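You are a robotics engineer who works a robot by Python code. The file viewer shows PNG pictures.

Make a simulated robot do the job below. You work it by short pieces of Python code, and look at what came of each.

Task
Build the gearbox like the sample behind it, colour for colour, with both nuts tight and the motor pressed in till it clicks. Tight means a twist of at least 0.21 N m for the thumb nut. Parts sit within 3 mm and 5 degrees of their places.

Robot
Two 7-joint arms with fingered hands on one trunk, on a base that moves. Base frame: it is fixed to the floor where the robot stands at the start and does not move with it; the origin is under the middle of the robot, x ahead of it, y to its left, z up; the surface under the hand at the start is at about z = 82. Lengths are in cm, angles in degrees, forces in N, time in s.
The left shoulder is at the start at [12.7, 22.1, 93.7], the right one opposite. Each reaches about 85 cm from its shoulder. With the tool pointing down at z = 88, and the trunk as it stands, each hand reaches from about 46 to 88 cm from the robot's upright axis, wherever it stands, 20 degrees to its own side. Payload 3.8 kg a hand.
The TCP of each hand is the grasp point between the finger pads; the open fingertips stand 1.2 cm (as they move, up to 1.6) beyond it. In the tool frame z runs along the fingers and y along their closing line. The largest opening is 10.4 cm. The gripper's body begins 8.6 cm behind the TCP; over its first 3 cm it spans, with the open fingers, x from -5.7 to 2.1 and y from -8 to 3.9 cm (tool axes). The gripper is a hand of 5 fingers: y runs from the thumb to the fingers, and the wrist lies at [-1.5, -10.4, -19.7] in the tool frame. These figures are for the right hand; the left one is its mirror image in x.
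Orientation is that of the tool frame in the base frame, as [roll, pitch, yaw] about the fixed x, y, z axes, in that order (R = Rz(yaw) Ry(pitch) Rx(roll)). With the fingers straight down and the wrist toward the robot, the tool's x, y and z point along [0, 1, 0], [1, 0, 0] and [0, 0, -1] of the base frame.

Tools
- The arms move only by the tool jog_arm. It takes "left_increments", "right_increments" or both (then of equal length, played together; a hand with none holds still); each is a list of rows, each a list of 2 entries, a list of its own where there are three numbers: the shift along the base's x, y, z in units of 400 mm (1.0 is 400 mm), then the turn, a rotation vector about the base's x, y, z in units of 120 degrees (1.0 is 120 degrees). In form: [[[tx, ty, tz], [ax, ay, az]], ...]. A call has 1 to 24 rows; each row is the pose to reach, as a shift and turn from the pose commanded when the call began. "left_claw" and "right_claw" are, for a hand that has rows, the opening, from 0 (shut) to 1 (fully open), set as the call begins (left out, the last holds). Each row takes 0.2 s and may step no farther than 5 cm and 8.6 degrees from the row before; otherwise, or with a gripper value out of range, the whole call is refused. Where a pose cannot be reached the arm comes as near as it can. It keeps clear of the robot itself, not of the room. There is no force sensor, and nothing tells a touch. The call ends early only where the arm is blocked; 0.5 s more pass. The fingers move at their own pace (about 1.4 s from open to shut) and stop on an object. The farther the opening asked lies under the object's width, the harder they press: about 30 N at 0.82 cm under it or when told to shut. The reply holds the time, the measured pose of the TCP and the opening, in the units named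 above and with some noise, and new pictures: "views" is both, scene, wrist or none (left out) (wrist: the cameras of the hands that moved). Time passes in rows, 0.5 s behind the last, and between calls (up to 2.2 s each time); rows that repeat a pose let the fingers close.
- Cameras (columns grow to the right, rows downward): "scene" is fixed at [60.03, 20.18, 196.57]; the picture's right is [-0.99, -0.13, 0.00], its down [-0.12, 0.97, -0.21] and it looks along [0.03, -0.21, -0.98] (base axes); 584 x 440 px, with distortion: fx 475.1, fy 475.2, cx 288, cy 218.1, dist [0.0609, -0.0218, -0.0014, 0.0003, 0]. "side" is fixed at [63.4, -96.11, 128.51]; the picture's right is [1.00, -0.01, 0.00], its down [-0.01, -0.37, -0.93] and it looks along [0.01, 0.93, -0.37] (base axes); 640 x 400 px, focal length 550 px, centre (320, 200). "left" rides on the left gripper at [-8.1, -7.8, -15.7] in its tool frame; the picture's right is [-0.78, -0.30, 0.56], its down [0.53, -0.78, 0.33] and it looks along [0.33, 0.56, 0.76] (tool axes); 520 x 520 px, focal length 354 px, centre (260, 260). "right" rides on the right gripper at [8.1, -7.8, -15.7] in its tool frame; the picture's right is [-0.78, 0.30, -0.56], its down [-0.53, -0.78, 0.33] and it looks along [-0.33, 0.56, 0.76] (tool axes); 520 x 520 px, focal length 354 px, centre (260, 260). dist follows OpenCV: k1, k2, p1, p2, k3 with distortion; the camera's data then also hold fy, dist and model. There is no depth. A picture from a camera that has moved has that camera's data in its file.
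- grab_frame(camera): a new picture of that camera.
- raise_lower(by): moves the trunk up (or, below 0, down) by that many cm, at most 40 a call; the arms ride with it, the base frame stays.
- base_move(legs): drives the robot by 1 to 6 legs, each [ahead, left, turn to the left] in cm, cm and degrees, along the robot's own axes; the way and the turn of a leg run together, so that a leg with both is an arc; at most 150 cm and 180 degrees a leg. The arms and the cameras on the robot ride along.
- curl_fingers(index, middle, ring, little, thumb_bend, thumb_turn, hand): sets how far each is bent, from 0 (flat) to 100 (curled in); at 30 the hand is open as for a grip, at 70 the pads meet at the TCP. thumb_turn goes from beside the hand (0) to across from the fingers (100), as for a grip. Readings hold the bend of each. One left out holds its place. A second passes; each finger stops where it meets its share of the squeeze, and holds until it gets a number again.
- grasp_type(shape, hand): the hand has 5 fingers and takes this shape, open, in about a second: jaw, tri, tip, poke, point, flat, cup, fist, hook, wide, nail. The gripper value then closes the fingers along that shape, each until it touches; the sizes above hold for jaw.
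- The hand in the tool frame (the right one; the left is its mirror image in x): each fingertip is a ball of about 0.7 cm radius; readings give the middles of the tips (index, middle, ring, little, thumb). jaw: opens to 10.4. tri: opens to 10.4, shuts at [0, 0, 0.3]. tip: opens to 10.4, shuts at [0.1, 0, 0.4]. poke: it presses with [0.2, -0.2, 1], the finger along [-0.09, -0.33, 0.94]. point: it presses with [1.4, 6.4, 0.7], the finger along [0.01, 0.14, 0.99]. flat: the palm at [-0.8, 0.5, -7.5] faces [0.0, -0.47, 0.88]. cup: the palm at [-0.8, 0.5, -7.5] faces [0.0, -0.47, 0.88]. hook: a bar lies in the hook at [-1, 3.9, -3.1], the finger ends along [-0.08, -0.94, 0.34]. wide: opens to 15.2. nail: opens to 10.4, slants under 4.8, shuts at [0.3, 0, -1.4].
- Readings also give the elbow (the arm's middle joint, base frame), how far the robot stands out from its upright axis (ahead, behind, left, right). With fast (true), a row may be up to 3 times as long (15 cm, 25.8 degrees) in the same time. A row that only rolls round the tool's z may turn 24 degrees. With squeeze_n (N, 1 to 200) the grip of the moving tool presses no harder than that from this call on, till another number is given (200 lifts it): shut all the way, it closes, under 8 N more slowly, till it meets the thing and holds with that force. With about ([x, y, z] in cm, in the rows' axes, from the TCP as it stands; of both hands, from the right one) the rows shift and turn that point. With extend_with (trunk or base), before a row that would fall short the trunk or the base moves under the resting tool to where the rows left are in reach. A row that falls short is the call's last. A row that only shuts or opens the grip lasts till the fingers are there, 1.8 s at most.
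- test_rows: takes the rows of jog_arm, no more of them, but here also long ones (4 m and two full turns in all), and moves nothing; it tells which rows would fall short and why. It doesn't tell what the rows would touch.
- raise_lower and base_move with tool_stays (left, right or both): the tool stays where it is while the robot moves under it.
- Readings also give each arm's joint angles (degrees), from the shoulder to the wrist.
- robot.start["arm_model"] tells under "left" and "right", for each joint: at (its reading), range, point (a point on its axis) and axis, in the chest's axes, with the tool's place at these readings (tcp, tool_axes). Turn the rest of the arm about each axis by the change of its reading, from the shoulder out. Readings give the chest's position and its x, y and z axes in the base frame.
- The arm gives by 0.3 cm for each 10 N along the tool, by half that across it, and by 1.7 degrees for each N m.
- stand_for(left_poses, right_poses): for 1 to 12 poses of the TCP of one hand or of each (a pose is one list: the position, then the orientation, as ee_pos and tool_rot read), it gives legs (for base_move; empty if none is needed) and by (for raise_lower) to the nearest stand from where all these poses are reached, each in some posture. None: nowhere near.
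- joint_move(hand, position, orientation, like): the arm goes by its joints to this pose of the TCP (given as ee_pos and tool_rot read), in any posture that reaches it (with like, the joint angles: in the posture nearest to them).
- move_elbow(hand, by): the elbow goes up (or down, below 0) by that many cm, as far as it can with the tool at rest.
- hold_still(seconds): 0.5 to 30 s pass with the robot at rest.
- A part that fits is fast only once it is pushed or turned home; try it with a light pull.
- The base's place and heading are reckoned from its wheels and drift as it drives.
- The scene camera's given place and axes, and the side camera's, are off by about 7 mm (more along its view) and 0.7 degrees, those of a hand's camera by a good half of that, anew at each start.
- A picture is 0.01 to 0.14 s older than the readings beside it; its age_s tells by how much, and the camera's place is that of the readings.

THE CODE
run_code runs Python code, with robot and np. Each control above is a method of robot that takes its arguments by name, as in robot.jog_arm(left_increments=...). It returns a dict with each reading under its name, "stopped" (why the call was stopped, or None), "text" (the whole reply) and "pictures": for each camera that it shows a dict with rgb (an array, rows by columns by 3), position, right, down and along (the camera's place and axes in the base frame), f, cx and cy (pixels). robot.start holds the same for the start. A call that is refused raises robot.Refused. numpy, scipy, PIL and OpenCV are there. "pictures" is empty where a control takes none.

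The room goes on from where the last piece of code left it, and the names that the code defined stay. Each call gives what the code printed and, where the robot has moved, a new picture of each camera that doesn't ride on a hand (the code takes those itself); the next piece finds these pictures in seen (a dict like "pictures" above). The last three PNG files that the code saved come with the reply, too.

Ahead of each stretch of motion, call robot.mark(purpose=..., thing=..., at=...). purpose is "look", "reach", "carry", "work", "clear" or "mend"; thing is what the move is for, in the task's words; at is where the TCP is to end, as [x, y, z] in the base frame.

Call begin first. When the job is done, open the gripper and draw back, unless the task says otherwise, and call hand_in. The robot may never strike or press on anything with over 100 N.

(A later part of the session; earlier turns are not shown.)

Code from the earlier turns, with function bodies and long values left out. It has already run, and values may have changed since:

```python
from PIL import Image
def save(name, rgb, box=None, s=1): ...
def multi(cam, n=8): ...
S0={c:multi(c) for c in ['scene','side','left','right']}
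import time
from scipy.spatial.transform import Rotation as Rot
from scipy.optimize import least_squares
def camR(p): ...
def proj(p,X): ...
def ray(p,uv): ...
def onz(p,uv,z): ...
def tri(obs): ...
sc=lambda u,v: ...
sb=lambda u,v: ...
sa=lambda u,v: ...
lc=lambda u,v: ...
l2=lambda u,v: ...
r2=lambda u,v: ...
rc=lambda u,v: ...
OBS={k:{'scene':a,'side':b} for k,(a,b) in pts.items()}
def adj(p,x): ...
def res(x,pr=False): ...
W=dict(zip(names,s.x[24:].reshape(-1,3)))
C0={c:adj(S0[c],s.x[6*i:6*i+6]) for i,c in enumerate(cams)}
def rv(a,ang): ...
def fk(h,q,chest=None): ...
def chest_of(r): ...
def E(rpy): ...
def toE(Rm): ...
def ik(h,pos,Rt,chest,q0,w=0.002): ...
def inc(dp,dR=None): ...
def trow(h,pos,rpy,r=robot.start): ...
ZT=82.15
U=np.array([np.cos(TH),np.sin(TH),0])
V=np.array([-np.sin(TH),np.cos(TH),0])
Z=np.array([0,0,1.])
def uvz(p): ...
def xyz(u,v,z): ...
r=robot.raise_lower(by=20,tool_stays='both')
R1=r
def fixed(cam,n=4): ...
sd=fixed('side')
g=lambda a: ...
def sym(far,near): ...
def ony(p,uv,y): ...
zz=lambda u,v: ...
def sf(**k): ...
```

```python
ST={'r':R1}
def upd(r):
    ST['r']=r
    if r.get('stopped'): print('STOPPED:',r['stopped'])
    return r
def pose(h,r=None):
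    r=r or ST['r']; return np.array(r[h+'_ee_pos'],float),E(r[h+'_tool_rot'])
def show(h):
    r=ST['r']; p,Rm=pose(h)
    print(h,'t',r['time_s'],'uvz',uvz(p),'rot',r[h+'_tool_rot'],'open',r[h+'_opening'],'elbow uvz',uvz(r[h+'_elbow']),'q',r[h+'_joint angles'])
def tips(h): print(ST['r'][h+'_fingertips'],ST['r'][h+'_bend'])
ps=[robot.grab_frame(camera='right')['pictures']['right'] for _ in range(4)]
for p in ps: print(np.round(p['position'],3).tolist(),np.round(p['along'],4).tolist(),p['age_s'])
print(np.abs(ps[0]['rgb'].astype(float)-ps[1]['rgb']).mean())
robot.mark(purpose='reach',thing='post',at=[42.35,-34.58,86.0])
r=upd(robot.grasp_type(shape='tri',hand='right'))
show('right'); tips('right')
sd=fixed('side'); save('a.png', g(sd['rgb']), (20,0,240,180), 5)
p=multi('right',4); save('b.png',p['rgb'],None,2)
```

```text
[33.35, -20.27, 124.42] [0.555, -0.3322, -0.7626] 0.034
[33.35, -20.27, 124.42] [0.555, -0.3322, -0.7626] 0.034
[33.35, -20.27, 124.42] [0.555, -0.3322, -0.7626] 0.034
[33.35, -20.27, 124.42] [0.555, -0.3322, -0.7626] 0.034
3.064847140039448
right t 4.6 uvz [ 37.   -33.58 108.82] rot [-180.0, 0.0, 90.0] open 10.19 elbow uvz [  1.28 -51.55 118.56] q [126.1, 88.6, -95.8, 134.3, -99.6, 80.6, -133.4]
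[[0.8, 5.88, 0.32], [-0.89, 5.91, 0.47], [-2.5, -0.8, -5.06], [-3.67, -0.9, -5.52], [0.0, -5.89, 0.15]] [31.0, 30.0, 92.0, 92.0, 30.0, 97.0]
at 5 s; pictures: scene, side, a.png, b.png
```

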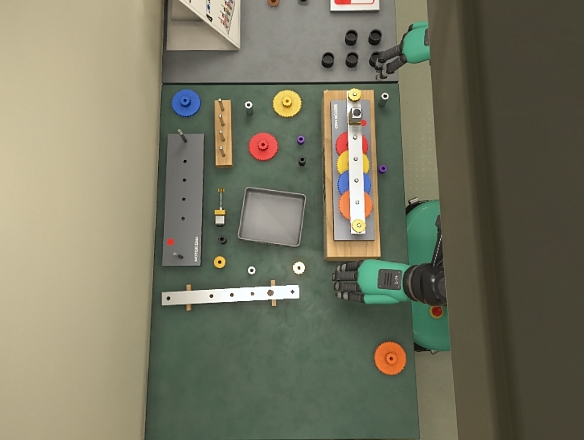

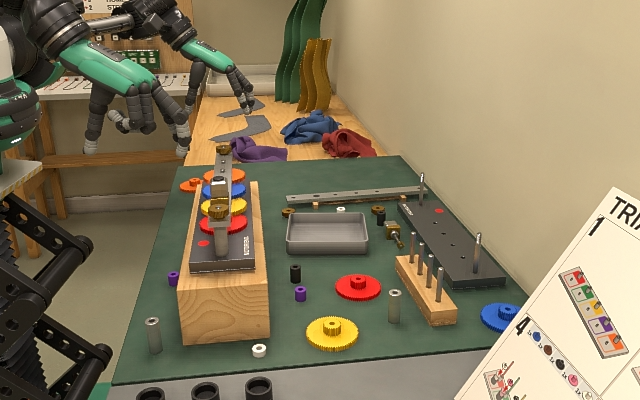

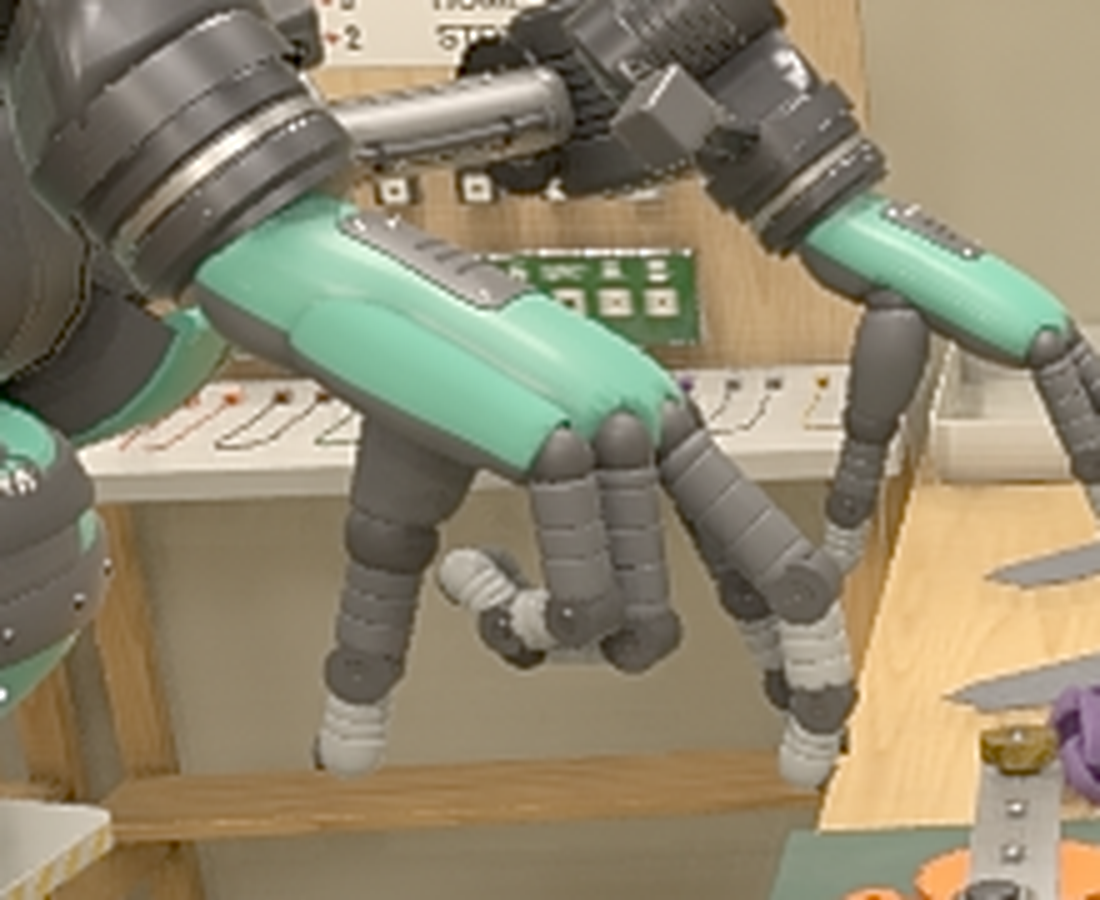

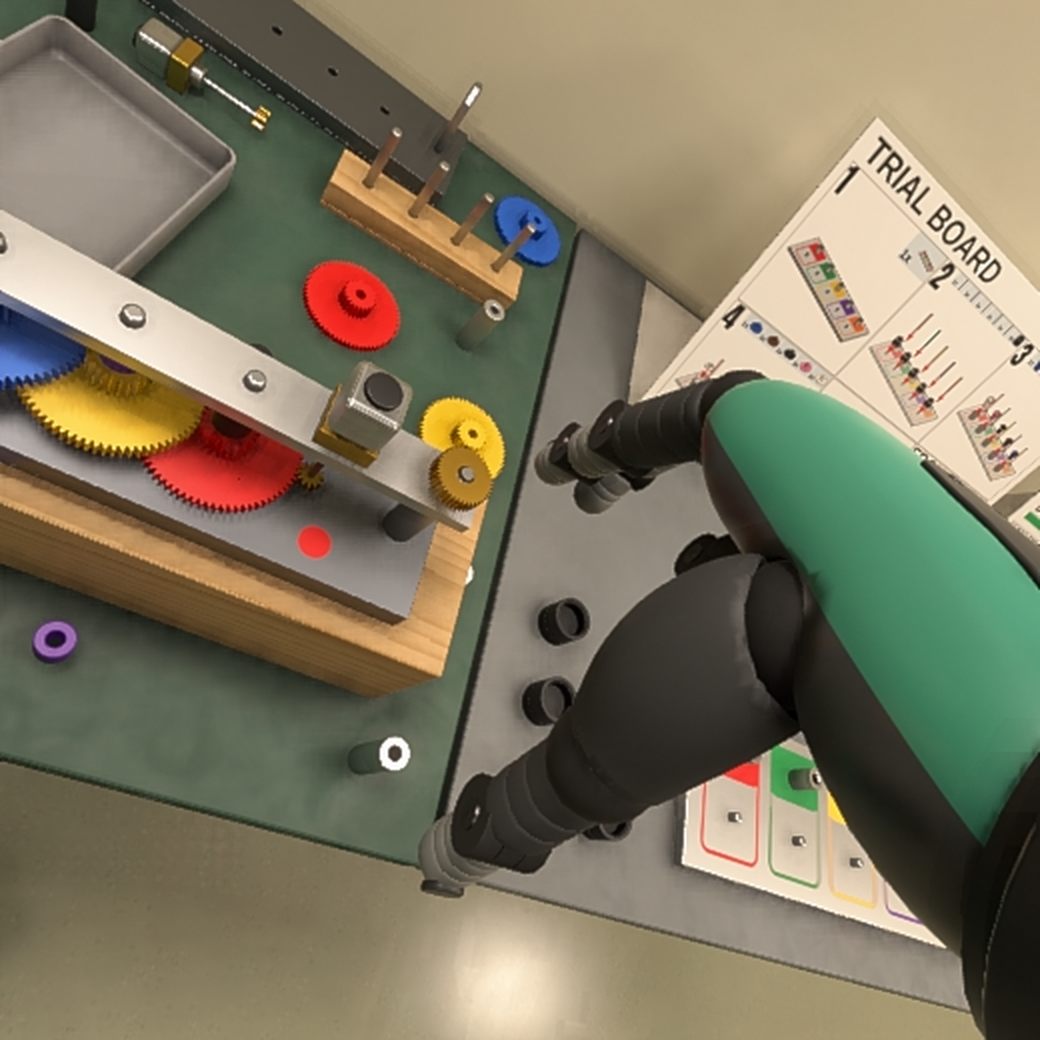

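```python
def hand_caps(h,op):
    a=op/2; s=1 if h=='right' else -1
    ch_=lambda L:[(np.array(L[i][:3])*[s,1,1],np.array(L[i+1][:3])*[s,1,1],L[i][3],L[i+1][3]) for i in range(len(L)-1)]
    C={}
    C['middle']=ch_([(-.87,a+.7,.45,.72),(-.9,2.3+.78*a,-1,.8),(-1,3.7+.43*a,-3.7,.95),(-1,2.7,-9,1.15),(-1.5,-6,-14,1.8)])
    C['index']=ch_([(.8,a+.7,.35,.72),(.9,1.6+.8*a,-1,.8),(1.1,2.6+.4*a,-3.6,.9),(1.2,1.7,-8.8,1.2),(.3,-6,-14,1.8)])
    C['ring']=ch_([(-2.6,-1.2,-3.6,.9),(-2.7,1.7,-3.6,.9),(-2.9,1.2,-9,1.1),(-3,-6,-14,1.8)])
    C['little']=ch_([(-3.9,-1.5,-4.9,.85),(-4.3,.3,-4.9,.9),(-4.7,0,-9,1.1),(-3.8,-6,-14,1.8)])
    C['thumb']=ch_([(0,-a-.7,.25,.75),(.2,-1.8-.75*a,-1.8,.9),(.5,-3-.45*a,-5.3,1.25),(.6,-3.7,-9.5,1.8)])
    C['wrist']=ch_([(-1.5,-8,-16.4,4.0),(-1.5,-10.4,-19.7,4.6)])
    C['cam']=ch_([(8.55,-8.5,-16.7,2.3),(2,-8.5,-17,1.2)])
    return C
def caps_pts(C):
    P=[];Rr=[];N=[]
    for k,L in C.items():
        for a,b,r0,r1 in L:
            n=max(2,int(np.linalg.norm(b-a)/0.8)+1)
            for t in np.linspace(0,1,n): P.append(a+(b-a)*t); Rr.append(r0+(r1-r0)*t); N.append(k)
    return np.array(P),np.array(Rr),N
# obstacles in the table frame: boxes (u0,u1,v0,v1,z0,z1), cylinders (u,v,r,z0,z1)
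ENV={'table':(32.8,94,-100,100,77.5,ZT),'wall':(93.97,120,-200,200,0,250),'block':(41.1,52.85,-39.55,0.2,80,91),'splate':(42.4,51.5,-36.3,-3.4,80,93.2),
 'sgears':(43.3,50.6,-28.6,-6.9,80,97),'sbridge':(45.4,48.5,-35.7,-3.7,80,99.2),'snutA':(46.93,-34.15,1.4,80,100.1),'snutB':(47.08,-5.27,1.4,80,100.1),'smotor':(45.6,48.3,-30.3,-27.6,80,102.5),
 'plate':(82.3,91.3,-31.7,1.1,80,84.2),'studA':(86.85,-.88,.3,80,91.2),'studB':(86.8,-29.64,.3,80,91.2),'holder':(75.2,79.7,-40.3,-23.3,80,84.8),
 'tray':(57.1,73.7,-17.8,-3,80,84.9),'board':(73,94,-90,-55,80,109),'cups':(37,53,-59,-49,80,85),'bridge':(59,91.2,5.9,10.2,80,84.2),'motor':(76.6,79.4,-17.8,-8,80,84.9)}
for k,rad in [('s1',.3),('s2',.3),('s3',.3),('s4',.3),('post1',.8),('post2',.8),('blk1',.75),('blk2',.75),('pur1',.75),('pur2',.75),('wh1',.75),('nut1',1.4),('nut2',1.4),('red',1.35),('yel',1.35),('blue',1.35),('ora',1.35)]:
    q=uvz(W[k]); ENV[k]=(q[0],q[1],rad,80,q[2])
    if rad==1.35: ENV[k+'w']=(q[0],q[1],3.65,80,82.85)
W['wh2']=np.array([56.39,-35.49,83.04]); q=uvz(W['wh2']); ENV['wh2']=(q[0],q[1],.75,80,q[2])
def sdist(Q,o):
    if len(o)==6:
        lo=np.array(o[0::2]);hi=np.array(o[1::2]); d=np.maximum(lo-Q,Q-hi)
    else:
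        d=np.c_[np.hypot(Q[:,0]-o[0],Q[:,1]-o[1])-o[2],np.maximum(o[3]-Q[:,2],Q[:,2]-o[4])]
    return np.linalg.norm(np.maximum(d,0),axis=1)+np.minimum(d.max(1),0)
TM=np.array([U,V,Z])
def clear(h,pos,Rm,op,skip=(),q=None,chest=None,n=3):
    P,Rr,N=caps_pts(hand_caps(h,op)); P=P@Rm.T+pos
    if q is not None:
        _,_,J,_=fk(h,q,chest)
        P2,R2,N2=caps_pts({'forearm':[(J[5],J[4],4,4.5),(J[4],J[3],4.5,6)],'upper':[(J[3],J[1],6,6.5)]}); P=np.r_[P,P2]; Rr=np.r_[Rr,R2]; N=N+N2
    Q=P@TM.T; out=[]
    for k,o in ENV.items():
        if k in skip: continue
        d=sdist(Q,o)-Rr; i=d.argmin(); out.append((round(float(d[i]),2),k,N[i]))
    return sorted(out)[:n]
def ori(yaw,lean=0,pitch=0):
    # yaw: from the table's normal (0 = fingers toward the wall, + = toward the left); lean: about the closing line, + = body toward tool -x
    return E([180,0,97.55+yaw])@rv([0,1,0],np.radians(lean))@rv([1,0,0],np.radians(pitch))
chs=chest_of(ST['r']); q0=np.array(ST['r']['right_joint angles'])
for yaw,lean in [(-20,0),(-30,0),(-40,0),(-50,0),(-60,0),(-30,10),(-40,10)]:
    p=W['post2']*[1,1,0]+[0,0,86.2]; Rm=ori(yaw,lean); q,e=ik('right',p,Rm,chs,q0)
    print(yaw,lean,round(e,2),q,clear('right',p,Rm,3.2,['post2'],q,chs), min(clear('right',p+[0,0,dz],Rm,3.2,['post2'])[0] for dz in [2,4,6,8]))
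```

```text
-20 0 0.0 [ 104.54   92.62 -119.35  129.67 -139.78   54.51 -112.31] [(-0.46, 'block', 'index'), (2.88, 'table', 'middle'), (2.95, 'splate', 'index')] (-0.33, 'block', 'index')
-30 0 0.0 [ 103.15   89.43 -118.32  130.45 -142.74   62.27  -99.51] [(0.02, 'block', 'index'), (2.88, 'table', 'middle'), (3.29, 'splate', 'index')] (0.19, 'block', 'index')
-40 0 0.0 [ 101.78   85.67 -117.04  130.36 -143.21   70.19  -88.17] [(0.54, 'block', 'index'), (2.88, 'table', 'middle'), (3.68, 'splate', 'index')] (0.76, 'block', 'index')
-50 0 0.0 [ 100.63   81.58 -115.7   129.4  -141.72   77.77  -77.86] [(1.02, 'block', 'index'), (2.88, 'table', 'middle'), (4.05, 'splate', 'index')] (1.33, 'block', 'index')
-60 0 0.0 [  99.74   77.43 -114.42  127.63 -138.72   84.67  -68.26] [(1.52, 'block', 'index'), (2.72, 'smotor', 'cam'), (2.88, 'table', 'middle')] (1.89, 'block', 'index')
-30 10 0.0 [ 106.53   96.14 -122.26  129.96 -140.59   50.68 -100.78] [(0.58, 'block', 'index'), (2.74, 'table', 'middle'), (3.98, 'splate', 'index')] (0.58, 'block', 'index')
-40 10 0.0 [ 104.46   93.09 -120.89  131.47 -144.99   58.68  -86.8 ] [(1.04, 'block', 'index'), (2.74, 'table', 'middle'), (4.39, 'splate', 'index')] (1.04, 'block', 'index')
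at 5 s; pictures: none, as the robot has not moved
```

```python
from scipy.spatial.transform import Slerp
from scipy.interpolate import PchipInterpolator
from scipy.ndimage import map_coordinates, gaussian_filter
def path(p0,R0,wps,vmax=4.0,wmax=8.0,n=None,ease=True):
    P=[np.array(p0,float)]+[np.array(w[0],float) for w in wps]; Rs=[R0]+[w[1] for w in wps]
    rvs=[np.zeros(3)]
    for Rm in Rs[1:]: rvs.append(Rot.from_matrix(Rm@R0.T).as_rotvec(degrees=True))
    P=np.array(P); rvs=np.array(rvs)
    seg=np.maximum(np.maximum(np.linalg.norm(np.diff(P,axis=0),axis=1)/vmax,np.linalg.norm(np.diff(rvs,axis=0),axis=1)/wmax),1e-3)
    s=np.r_[0,np.cumsum(seg)]; f=PchipInterpolator(s,np.c_[P,rvs])
    N=n or max(1,int(np.ceil(s[-1])))
    while True:
        w=np.ones(N)
        if ease and N>=3: w[0]=.6; w[-1]=.45
        if ease and N>=6: w[-2]=.8
        Y=f(np.r_[0,np.cumsum(w)]/w.sum()*s[-1]); Rr=Rot.from_rotvec(Y[:,3:],degrees=True)
        dp=np.linalg.norm(np.diff(Y[:,:3],axis=0),axis=1).max(); dr=np.degrees((Rr[1:]*Rr[:-1].inv()).magnitude()).max()
        if dp<=min(4.9,vmax*1.2) and dr<=min(8.5,wmax*1.2): break
        N+=1
    return [(Y[i,:3],Rr[i].as_matrix()@R0) for i in range(1,N+1)]
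CMD={}
def cmd(h):
    return CMD.get(h) or pose(h)
def play(plans,claws={},**kw):
    # plans: hand -> list of absolute poses
    N=max(len(v) for v in plans.values()); plans={h:v+[v[-1]]*(N-len(v)) for h,v in plans.items()}
    for i in range(0,N,24):
        a=dict(kw)
        for h,v in plans.items():
            p0,R0=cmd(h); a[h+'_increments']=[inc(p-p0,Rm@R0.T) for p,Rm in v[i:i+24]]
            if h in claws and claws[h] is not None and i==0: a[h+'_claw']=float(claws[h])
        r=upd(robot.jog_arm(**a))
        for h,v in plans.items(): CMD[h]=v[i:i+24][-1]
        if r.get('stopped'):
            print(r['text'][:600])
            for h in plans: CMD.pop(h,None)
            break
    return r
def check(h,pl,op,skip=(),arm=True,verbose=True):
    chs=chest_of(ST['r']); q=np.array(ST['r'][h+'_joint angles']); worst=[]; emax=0
    for i,(p,Rm) in enumerate(pl):
        if arm: q,e=ik(h,p,Rm,chs,q); emax=max(emax,e)
        o=op[min(i,len(op)-1)] if hasattr(op,'__len__') else op
        worst.append(clear(h,p,Rm,o,skip,q if arm else None,chs,1)[0]+(i,))
    if verbose: print('rows',len(pl),'ik err',round(emax,2),'q end',np.round(q),'worst',sorted(worst)[:3])
    return min(worst)[0]
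def tst(h,pl):
    p0,R0=cmd(h); t=robot.test_rows(**{h+'_increments':[inc(p-p0,Rm@R0.T) for p,Rm in pl[:24]]}); print(t['text'].split('\n')[0]); return t
def err(h):
    p,Rm=pose(h); c,Rc=cmd(h); return uvz(p-c),Rot.from_matrix(Rm@Rc.T).as_rotvec(degrees=True)
CMD['right']=(np.array([41.14,-28.23,108.8]),E([180,0,90]))
CMD['left']=(np.array([44.86,11.9,104.53]),E([180,0,90]))
tgt=W['post2']*[1,1,0]+[0,0,92]
pl=path(*cmd('right'),[(tgt,ori(-55))])
ops=[10.2,9,7.5,6,4.5,3.4]
c=check('right',pl,ops); t=tst('right',pl)
if c>1 and 'every row' in t['text']:
    play({'right':pl},{'right':0.33}); show('right'); tips('right'); print(err('right'))
VIEWS=[]
def look(h,n=4):
    p=multi(h,n); p['h']=h; p['tcp']=pose(h); p['cmd']=cmd(h); VIEWS.append(p); return p
v=look('right'); save('b.png',v['rgb'],None,2)
sd=fixed('side'); save('a.png', g(sd['rgb']), (40,130,260,400), 4)
```

```text
rows 7 ik err 0.0 q end [ 108.   82. -112.  132. -133.   87.  -79.] worst [(1.79, 'block', 'index', 6), (2.04, 'block', 'index', 5), (3.68, 'block', 'index', 4)]
every row is in reach
right t 7.1 uvz [ 37.35 -39.6   92.18] rot [-179.9, -0.1, 42.3] open 3.37 elbow uvz [  4.19 -51.85 117.63] q [103.6, 82.1, -108.7, 131.6, -133.5, 87.0, -78.4]
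[[0.85, 2.38, 0.37], [-0.86, 2.41, 0.43], [-2.46, -0.8, -5.62], [-3.7, -0.78, -6.15], [-0.02, -2.52, 0.28]] [57.0, 57.0, 95.0, 96.0, 57.0, 100.0]
(array([-0.09,  0.24,  0.18]), array([ 0.14, -0.01, -0.25]))
at 7 s; pictures: scene, side, b.png, a.png
```

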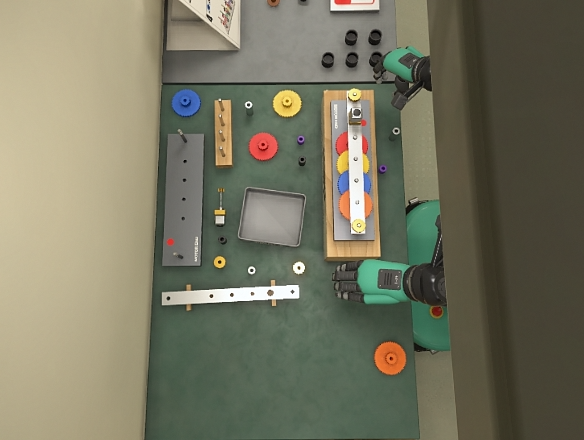

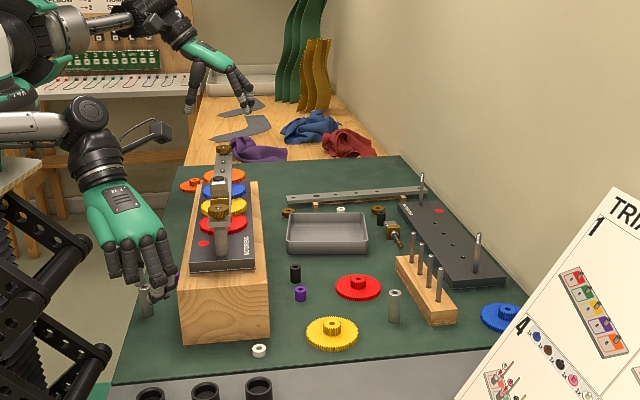

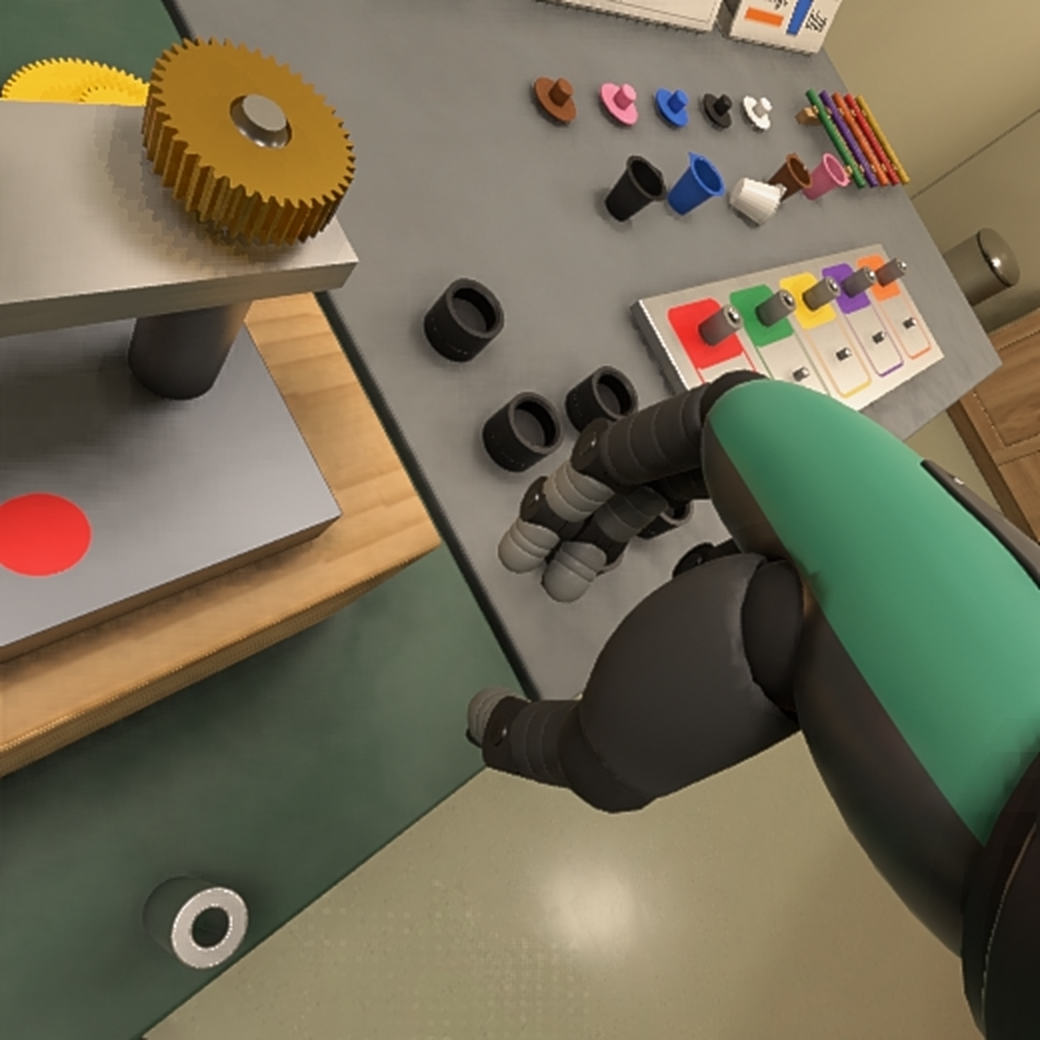

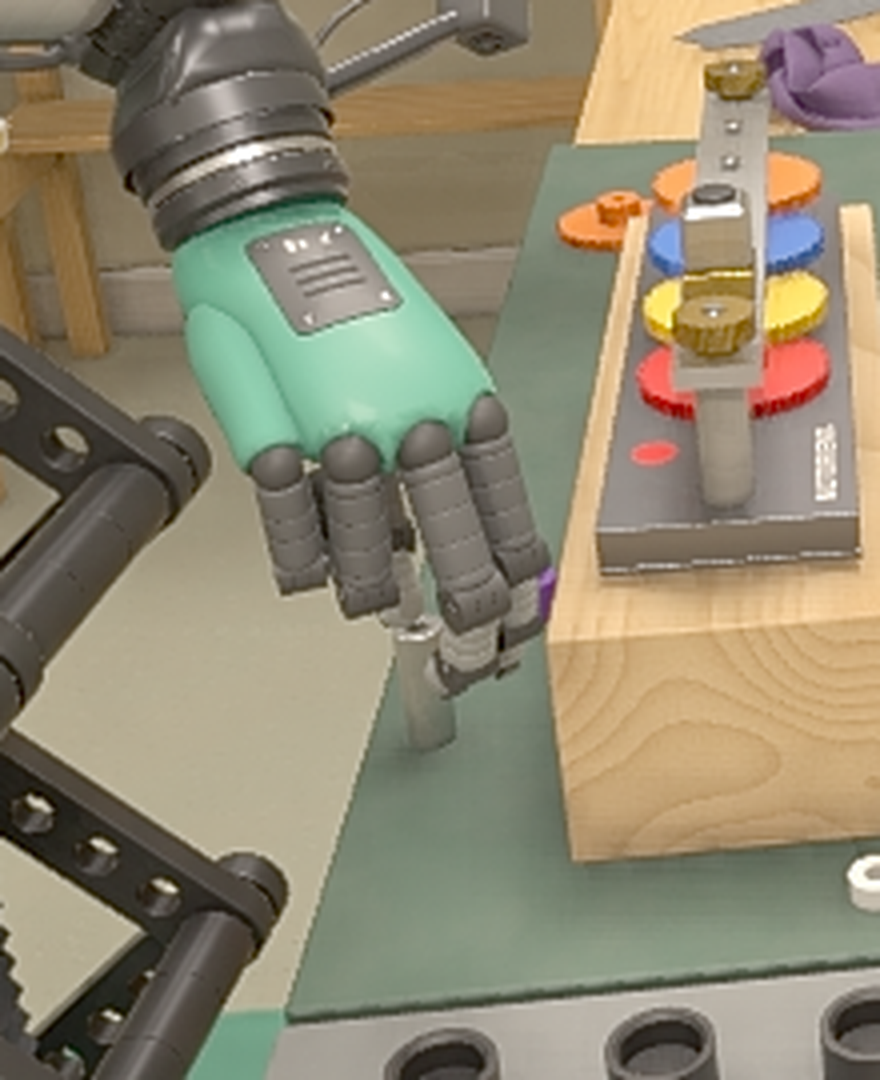

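```python
scn=fixed('scene')
d=np.abs(scn['rgb']-S0['scene']['rgb']).max(2)
save('a.png',np.concatenate([scn['rgb'][70:390,140:430],np.clip(d[70:390,140:430,None]*4,0,255).repeat(3,2)],1),None,2.4)
MOUNT={}
for h in ['left','right']:
    Rn=camR(S0[h]); Rc=camR(C0[h]); MOUNT[h]=np.r_[Rn@(C0[h]['position']-S0[h]['position']),Rot.from_matrix(Rc@Rn.T).as_rotvec()]
def cal(p,m=None):
    m=MOUNT[p['h']] if m is None else m
    q=dict(p); Rn=camR(p); Rc=Rot.from_rotvec(m[3:]).as_matrix()@Rn
    q['position']=np.array(p['position'])+Rn.T@m[:3]; q['right'],q['down'],q['along']=Rc; return q
print(MOUNT)
c=cal(v)
print(uvz(onz(c,r2(209,927),86.91)), uvz(onz(scn,(395.7,130.5),86.91)), uvz(onz(sd,(40+421/4-.5,130+628/4-.5),86.91)))
print('nut',proj(c,W['snutA'])*2+1,'dot',proj(c,W['sdot'])*2+1)
```

```text
{'left': array([-0.02, -0.23,  0.12,  0.  , -0.  ,  0.  ]), 'right': array([-0.21,  0.32, -0.19,  0.  , -0.  , -0.  ])}
[ 34.94 -31.    86.91] [ 35.18 -30.81  86.91] [ 35.3  -30.94  86.91]
nut [[246.    88.76]] dot [[ 22.25 519.7 ]]
at 7 s; pictures: a.png
```

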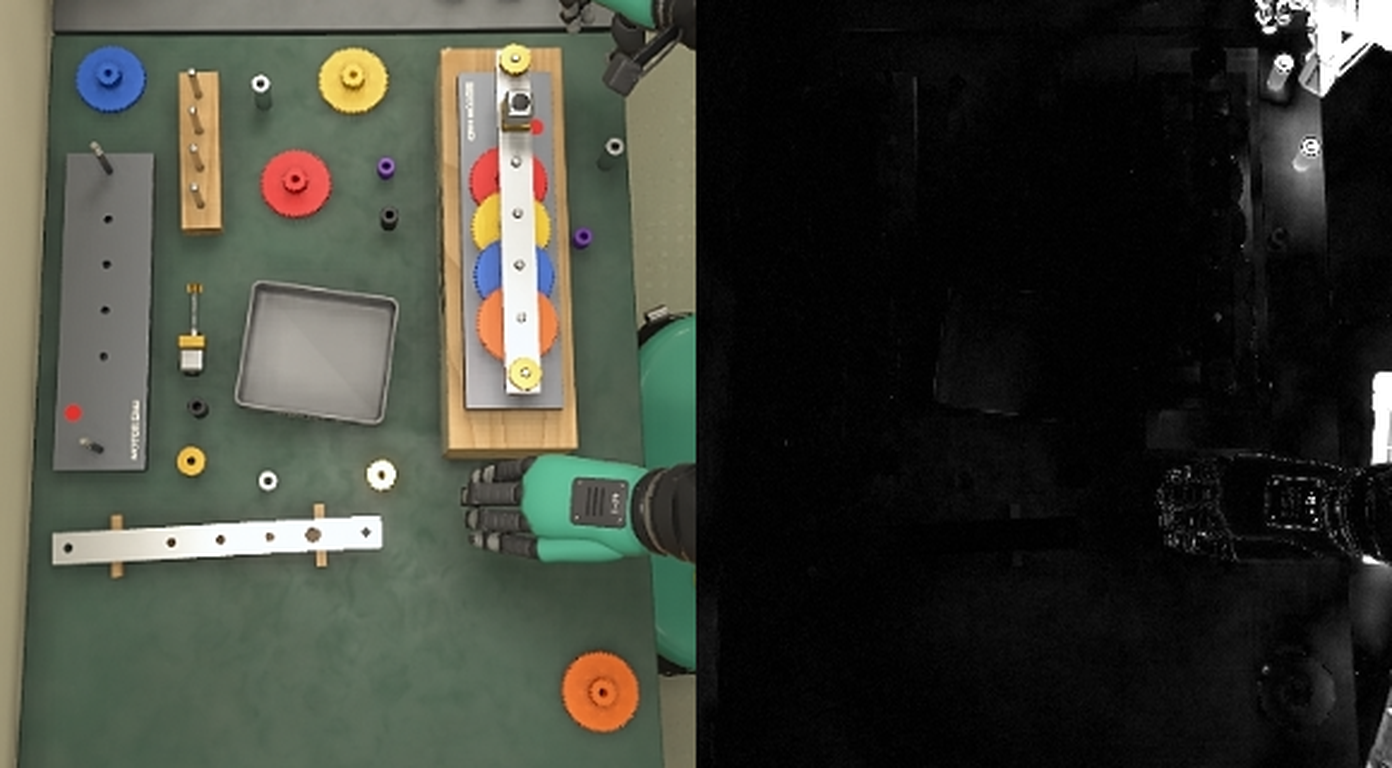

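```python
from PIL import ImageDraw
def crop(p,c,half=40,s=8,marks=(),circles=(),gam=1.0,lines=()):
    if np.isscalar(half): half=(half,half)
    x0=int(round(c[0]))-half[0]; y0=int(round(c[1]))-half[1]
    a=255*(np.clip(p['rgb'],0,255)/255)**gam
    im=Image.fromarray(a.astype(np.uint8)).crop((x0,y0,x0+2*half[0],y0+2*half[1])).resize((2*half[0]*s,2*half[1]*s),Image.BICUBIC)
    d=ImageDraw.Draw(im); T=lambda q:((q[0]-x0+.5)*s,(q[1]-y0+.5)*s)
    for m in marks:
        x,y=T(m); d.line([x-5,y,x+5,y],fill=(255,0,255)); d.line([x,y-5,x,y+5],fill=(255,0,255))
    for cpts in circles:
        for q in cpts:
            x,y=T(q); d.ellipse([x-1,y-1,x+1,y+1],fill=(0,255,255))
    for L in lines: d.line([T(q) for q in L],fill=(255,255,0))
    d.text((2,2),f'{x0},{y0} x{s}',fill=(255,255,0))
    return im
def sheet(name,ims,cols=None):
    cols=cols or len(ims); w=max(i.width for i in ims); h=max(i.height for i in ims); rows=-(-len(ims)//cols)
    S=Image.new('RGB',(w*cols,h*rows))
    for k,i in enumerate(ims): S.paste(i,((k%cols)*w,(k//cols)*h))
    S.save(name)
def circ(X,r,n=48,ax=None):
    t=np.linspace(0,2*np.pi,n,endpoint=False)
    if ax is None: a,b=np.array([1.,0,0]),np.array([0,1.,0])
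    else:
        ax=np.array(ax)/np.linalg.norm(ax); a=np.cross(ax,[.1,1,.05]); a/=np.linalg.norm(a); b=np.cross(ax,a)
    return np.array(X)+r*(np.outer(np.cos(t),a)+np.outer(np.sin(t),b))
def ball(p,X,r=.7): return proj(p,circ(X,r,40,np.array(X)-p['position']))
def toolcam(p):
    # the camera in the tool frame, from the readings beside the picture
    pos,Rm=p['tcp']; q=dict(p); q['position']=Rm.T@(p['position']-pos)
    for a in ['right','down','along']: q[a]=Rm.T@np.array(p[a])
    return q
for h in ['left','right']:
    S0[h]['h']=h; S0[h]['tcp']=pose(h,robot.start); S0[h]['tips']=np.array(robot.start[h+'_fingertips'])
v['tips']=np.array(ST['r']['right_fingertips'])
ims=[]
for p in [S0['left'],S0['right'],v]:
    t=toolcam(p); print(t['position'],t['right'],t['down'],t['along'])
    for i in [0,4]:
        X=p['tips'][i]; ims.append(crop(t,proj(t,X)[0],32,7,[proj(t,X)[0]],[ball(t,p['tips'][j]) for j in [0,1,4]],.7))
sheet('a.png',ims,3)
```

```text
[ -8.14  -7.86 -15.54] [-0.78 -0.3   0.56] [ 0.53 -0.78  0.33] [0.33 0.55 0.76]
[  8.06  -7.86 -15.75] [-0.78  0.3  -0.56] [-0.54 -0.78  0.33] [-0.33  0.56  0.76]
[  8.07  -7.63 -15.61] [-0.78  0.3  -0.56] [-0.54 -0.78  0.33] [-0.33  0.56  0.76]
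at 7 s; pictures: a.png
```

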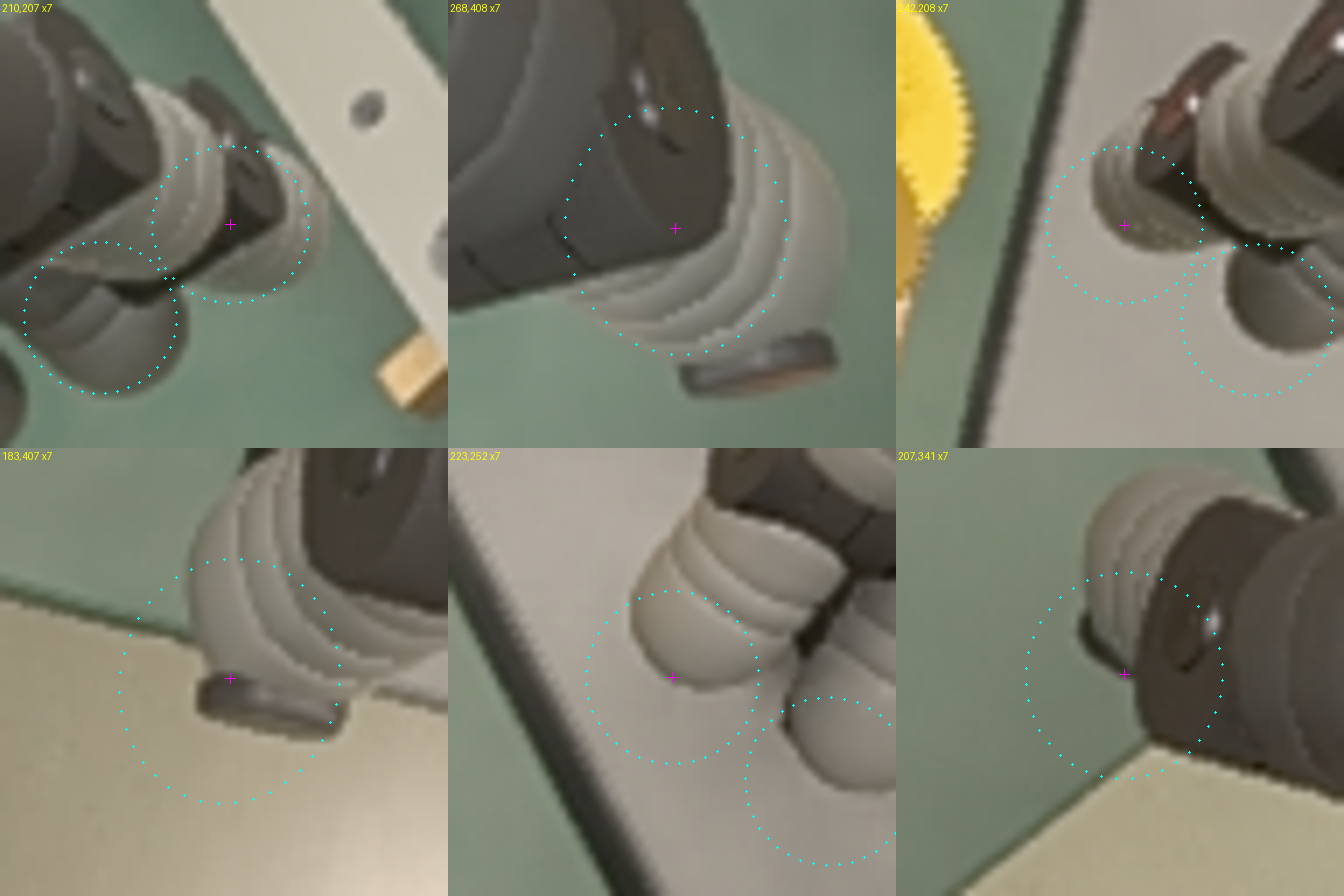

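```python
def nomcam(h):
    t=toolcam(S0[h]); t['position']=np.array([8.1 if h=='right' else -8.1,-7.8,-15.7]); t.pop('rgb'); return t
TC={h:nomcam(h) for h in ['left','right']}
zc=lambda x0,y0,s,x,y:(x0+x/s-.5,y0+y/s-.5)
TIPOBS=[('left',S0['left']['tips'][0],zc(210,207,7,251,217),1.),('left',S0['left']['tips'][1],zc(210,207,7,112,319),1.),('left',S0['left']['tips'][4],zc(268,408,7,286,240),2.5),
('right',S0['right']['tips'][0],zc(242,208,7,272,175),1.),('right',S0['right']['tips'][1],zc(242,208,7,405,278),1.),
('right',v['tips'][0],zc(223,252,7,267,158),1.),('right',v['tips'][1],zc(223,252,7,420,260),1.),('right',v['tips'][4],zc(207,341,7,287,120),1.5)]
ALLV={'scene':S0['scene'],'side':S0['side'],'left':S0['left'],'right':S0['right'],'v0':v}
OB=[(c,k,np.array(uv,float),.4) for k in OBS for c,uv in OBS[k].items()]
OB+=[('v0','snutA',np.array(r2(263,113)),1.5),('v0','sdot',np.array(r2(39,534)),.7),('v0','post2b',np.array(r2(209,927)),.5),('scene','post2b',np.array([395.7,130.5]),.7),('side','post2b',np.array([40+421/4-.5,130+628/4-.5]),.7),
 ('v0','spc',np.array(r2(341,514)),.7),('right','spc',np.array(rc(1024,1096)),.5),('side','spc',np.array(sa(298,713)),.5),('scene','spc',np.array(sc(918,121)),.6)]
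W['post2b']=xyz(35.2,-30.9,86.9); W['spc']=tri([(C0['right'],rc(1024,1096)),(C0['side'],sa(298,713))])[0]
GROUPS=[['h1','h2','h3','h4','dot'],['s1','s2','s3','s4'],['red','yel','blue','ora'],['post1','post2','post2b'],['blk1','blk2'],['pur1','pur2'],['nut1','nut2'],['b0','bm','b1','b2','b3','b5'],['studA','studB'],['snutA','snutB'],['sdot','spc']]
from scipy.sparse import lil_matrix
CAM={}; STAND={0:np.zeros(3)}
def standT(s):
    # true = Rz(s[2]) about the stand's middle, then shifted
    return Rot.from_rotvec([0,0,s[2]]).as_matrix(), np.array([s[0],s[1],0])
def restand(p,s):
    Rz,t=standT(s); c0=np.array([20.,-15,0]); q=dict(p); q['position']=Rz@(p['position']-c0)+c0+t
    for a in ['right','down','along']: q[a]=Rz@np.array(p[a])
    return q
def BA(verbose=True,thr=1.5):
    vs=list(ALLV); ns=sorted({o[1] for o in OB}); sts=sorted({ALLV[k].get('stand',0) for k in vs}-{0})
    iv={k:12+6*i for i,k in enumerate(vs)}; o=12+6*len(vs); ist={k:o+3*i for i,k in enumerate(sts)}; o+=3*len(sts); ip={k:o+3*i for i,k in enumerate(ns)}
    x0=np.zeros(o+3*len(ns)); x0[:6]=MOUNT['left']; x0[6:12]=MOUNT['right']
    for k in ns: x0[ip[k]:ip[k]+3]=W[k]
    for k in sts: x0[ist[k]:ist[k]+3]=STAND.get(k,np.zeros(3))
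    byv={k:[q for q in OB if q[0]==k] for k in vs}
    light={k:{a:b for a,b in ALLV[k].items() if a!='rgb'} for k in vs}
    def cams_(x):
        M={'left':x[:6],'right':x[6:12]}; C={}
        for k in vs:
            p=light[k]
            if 'h' in p: p=cal(p,M[p['h']])
            if p.get('stand',0): p=restand(p,x[ist[p['stand']]:ist[p['stand']]+3])
            C[k]=adj(p,x[iv[k]:iv[k]+6])
        return M,C
    def f(x):
        M,C=cams_(x); r=[]
        for k in vs:
            if byv[k]:
                X=np.array([x[ip[q[1]]:ip[q[1]]+3] for q in byv[k]]); r.append(((proj(C[k],X)-np.array([q[2] for q in byv[k]]))/np.array([q[3] for q in byv[k]])[:,None]).ravel())
            sg=(.06,.08) if 'h' in light[k] else (.6,.6)
            r.append(x[iv[k]:iv[k]+3]/sg[0]); r.append(np.degrees(x[iv[k]+3:iv[k]+6])/sg[1])
        for h in M: r.append(M[h][:3]/.4); r.append(np.degrees(M[h][3:])/.4)
        for k in sts: r.append(x[ist[k]:ist[k]+3]/[1,1,.02])
        tc={h:cal(TC[h],M[h]) for h in M}
        for h,X,uv,sg in TIPOBS: r.append((proj(tc[h],X)[0]-uv)/sg)
        for grp in GROUPS:
            z=np.array([x[ip[g_]+2] for g_ in grp if g_ in ip]); r.append((z-z.mean())/.02)
        return np.concatenate(r)
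    s=least_squares(f,x0,loss='soft_l1',f_scale=1.5,x_scale='jac',max_nfev=25)
    M,C=cams_(s.x); MOUNT.update({h:M[h].copy() for h in M})
    for k in sts: STAND[k]=s.x[ist[k]:ist[k]+3]
    for k in ns: W[k]=s.x[ip[k]:ip[k]+3]
    for k in vs: CAM[k]=dict(C[k],rgb=ALLV[k]['rgb'])
    for k in ['scene','side']: C0[k]=CAM[k]
    if verbose:
        print('cost',round(s.cost,1),'mounts',{h:M[h]*[1,1,1,57.3,57.3,57.3] for h in M},{k:STAND[k]*[1,1,57.3] for k in sts})
        for k in vs: print(k,s.x[iv[k]:iv[k]+6]*[1,1,1,57.3,57.3,57.3],[(q[1],np.round(proj(C[k],W[q[1]])[0]-q[2],1).tolist()) for q in byv[k] if np.abs(proj(C[k],W[q[1]])[0]-q[2]).max()>thr*q[3]*1.5])
        print('tips',[np.round(proj(cal(TC[h]),X)[0]-uv,1).tolist() for h,X,uv,sg in TIPOBS])
t0=time.time(); BA(); print(time.time()-t0)
for k in ['post2b','pur2','h1','h4','studA','studB','red','wh1','snutA']: print(k,uvz(W[k]))
```

```text
cost 26.0 mounts {'left': array([-0.11,  0.09,  0.16,  0.01, -0.2 ,  0.04]), 'right': array([-0.42,  0.39, -0.42,  0.25, -0.14, -0.2 ])} {}
scene [-0.3   0.19  0.06  1.1   0.28 -0.44] []
side [ 0.31 -0.02  0.51 -0.4   0.34 -0.01] []
left [-0.   -0.01  0.01 -0.01 -0.    0.  ] []
right [-0.03  0.01 -0.02  0.    0.02 -0.02] []
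v0 [ 0.03  0.    0.01 -0.   -0.02  0.01] []
tips [[-0.2, 0.9], [0.8, -0.4], [-4.0, -0.9], [-0.3, 0.6], [-0.8, -0.8], [0.8, -0.0], [0.5, -0.0], [0.3, 0.8]]
7.44022536277771
post2b [ 34.94 -30.68  86.79]
pur2 [ 37.87 -22.2   83.81]
h1 [ 86.72 -10.1   84.06]
h4 [ 86.66 -24.43  84.06]
studA [86.75 -0.73 91.02]
studB [ 86.6  -29.57  91.02]
red [ 67.44 -28.63  84.01]
wh1 [70.28  2.43 82.88]
snutA [ 46.67 -33.99 100.  ]
at 7 s; pictures: none, as the robot has not moved
```

```python
ZT=82.0
for k,o in list(ENV.items()):
    o=np.array(o,float); o+= np.array([-.2,-.2,.15,.15,0,-.13]) if len(o)==6 else np.array([-.2,.15,0,0,-.13]); ENV[k]=tuple(o)
q=uvz(W['post2b']); ENV['post2']=(q[0],q[1],.8,80,q[2])
chs=chest_of(ST['r']); q0=np.array(ST['r']['right_joint angles'])
for yaw in [-15,-25,-35,-45,-55]:
    p=W['post2b']-[0,0,.7]; Rm=ori(yaw); q,e=ik('right',p,Rm,chs,q0)
    print(yaw,round(e,2),q,clear('right',p,Rm,3.4,['post2'],q,chs))
    tst('right',path(*cmd('right'),[(p+[0,0,4],Rm),(p,Rm)]))
```

```text
-15 0.0 [  96.57   85.06 -116.48  140.12 -148.97   62.24  -99.5 ] [(0.99, 'block', 'middle'), (2.29, 'splate', 'middle'), (2.9, 'table', 'middle')]
every row is in reach
-25 0.0 [  96.33   80.84 -116.3   140.28 -149.68   70.9   -87.77] [(1.42, 'block', 'middle'), (2.72, 'splate', 'middle'), (2.9, 'table', 'middle')]
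every row is in reach
-35 0.0 [  95.86   76.2  -115.52  139.6  -148.13   79.22  -76.96] [(1.74, 'block', 'index'), (2.9, 'table', 'middle'), (3.04, 'splate', 'index')]
every row is in reach
-45 0.0 [  95.14   71.53 -114.17  138.11 -144.86   86.8   -66.86] [(1.96, 'block', 'index'), (2.9, 'table', 'middle'), (3.26, 'splate', 'index')]
every row is in reach
-55 0.0 [  94.25   67.13 -112.41  135.91 -140.39   93.41  -57.32] [(2.28, 'block', 'index'), (2.9, 'table', 'middle'), (3.58, 'splate', 'index')]
every row is in reach
at 7 s; pictures: scene, side
```

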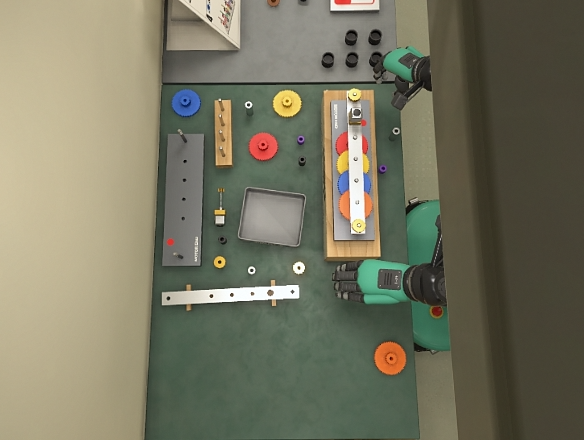

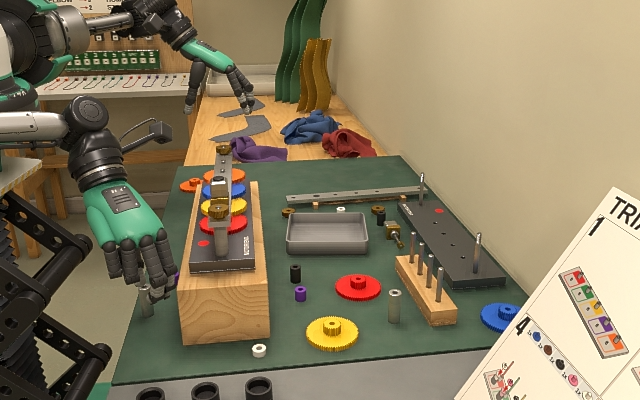

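```python
robot.mark(purpose='reach',thing='post',at=(W['post2b']-[0,0,.7]).tolist())
pl=path(*cmd('right'),[(W['post2b']+[0,0,2.2],ori(-35))],vmax=3.5)
if check('right',pl,3.4)>0.6:
    play({'right':pl}); show('right'); print(err('right'))
def look(h,n=4):
    p=multi(h,n); p['h']=h; p['tcp']=pose(h); p['cmd']=cmd(h); p['tips']=np.array(ST['r'][h+'_fingertips']); p['stand']=ST.get('stand',0); VIEWS.append(p); return p
def camtcp(p):
    t=TC[p['h']]; Rm=camR(p).T@camR(t); return p['position']-Rm@t['position'],Rm
v=look('right'); c=cal(v)
for p in VIEWS: print('cam-based TCP - cmd',uvz(camtcp(p)[0]-p['cmd'][0]),'read - cmd',uvz(p['tcp'][0]-p['cmd'][0]))
X=W['post2b']
sheet('a.png',[crop(c,proj(c,X)[0],70,7,[proj(c,X)[0]],[proj(c,circ(X,.8)),proj(c,circ(X,.35)),proj(c,circ(X-[0,0,4.75],.8))],.7)])
```

```text
rows 4 ik err 0.0 q end [  99.   78. -113.  142. -143.   82.  -80.] worst [(1.11, 'block', 'index', 0), (1.3, 'block', 'index', 1), (1.75, 'post2', 'thumb', 2)]
right t 8.4 uvz [ 34.91 -30.46  89.06] rot [-180.0, 0.0, 62.4] open 3.37 elbow uvz [  6.35 -51.65 116.97] q [97.4, 78.2, -111.1, 142.0, -143.2, 82.0, -80.0]
(array([-0.03,  0.22,  0.07]), array([ 0.  ,  0.  , -0.15]))
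cam-based TCP - cmd [-0.02  0.09  0.09] read - cmd [-0.09  0.24  0.18]
cam-based TCP - cmd [-0.05  0.06  0.14] read - cmd [-0.03  0.22  0.07]
at 8 s; pictures: scene, side, a.png
```

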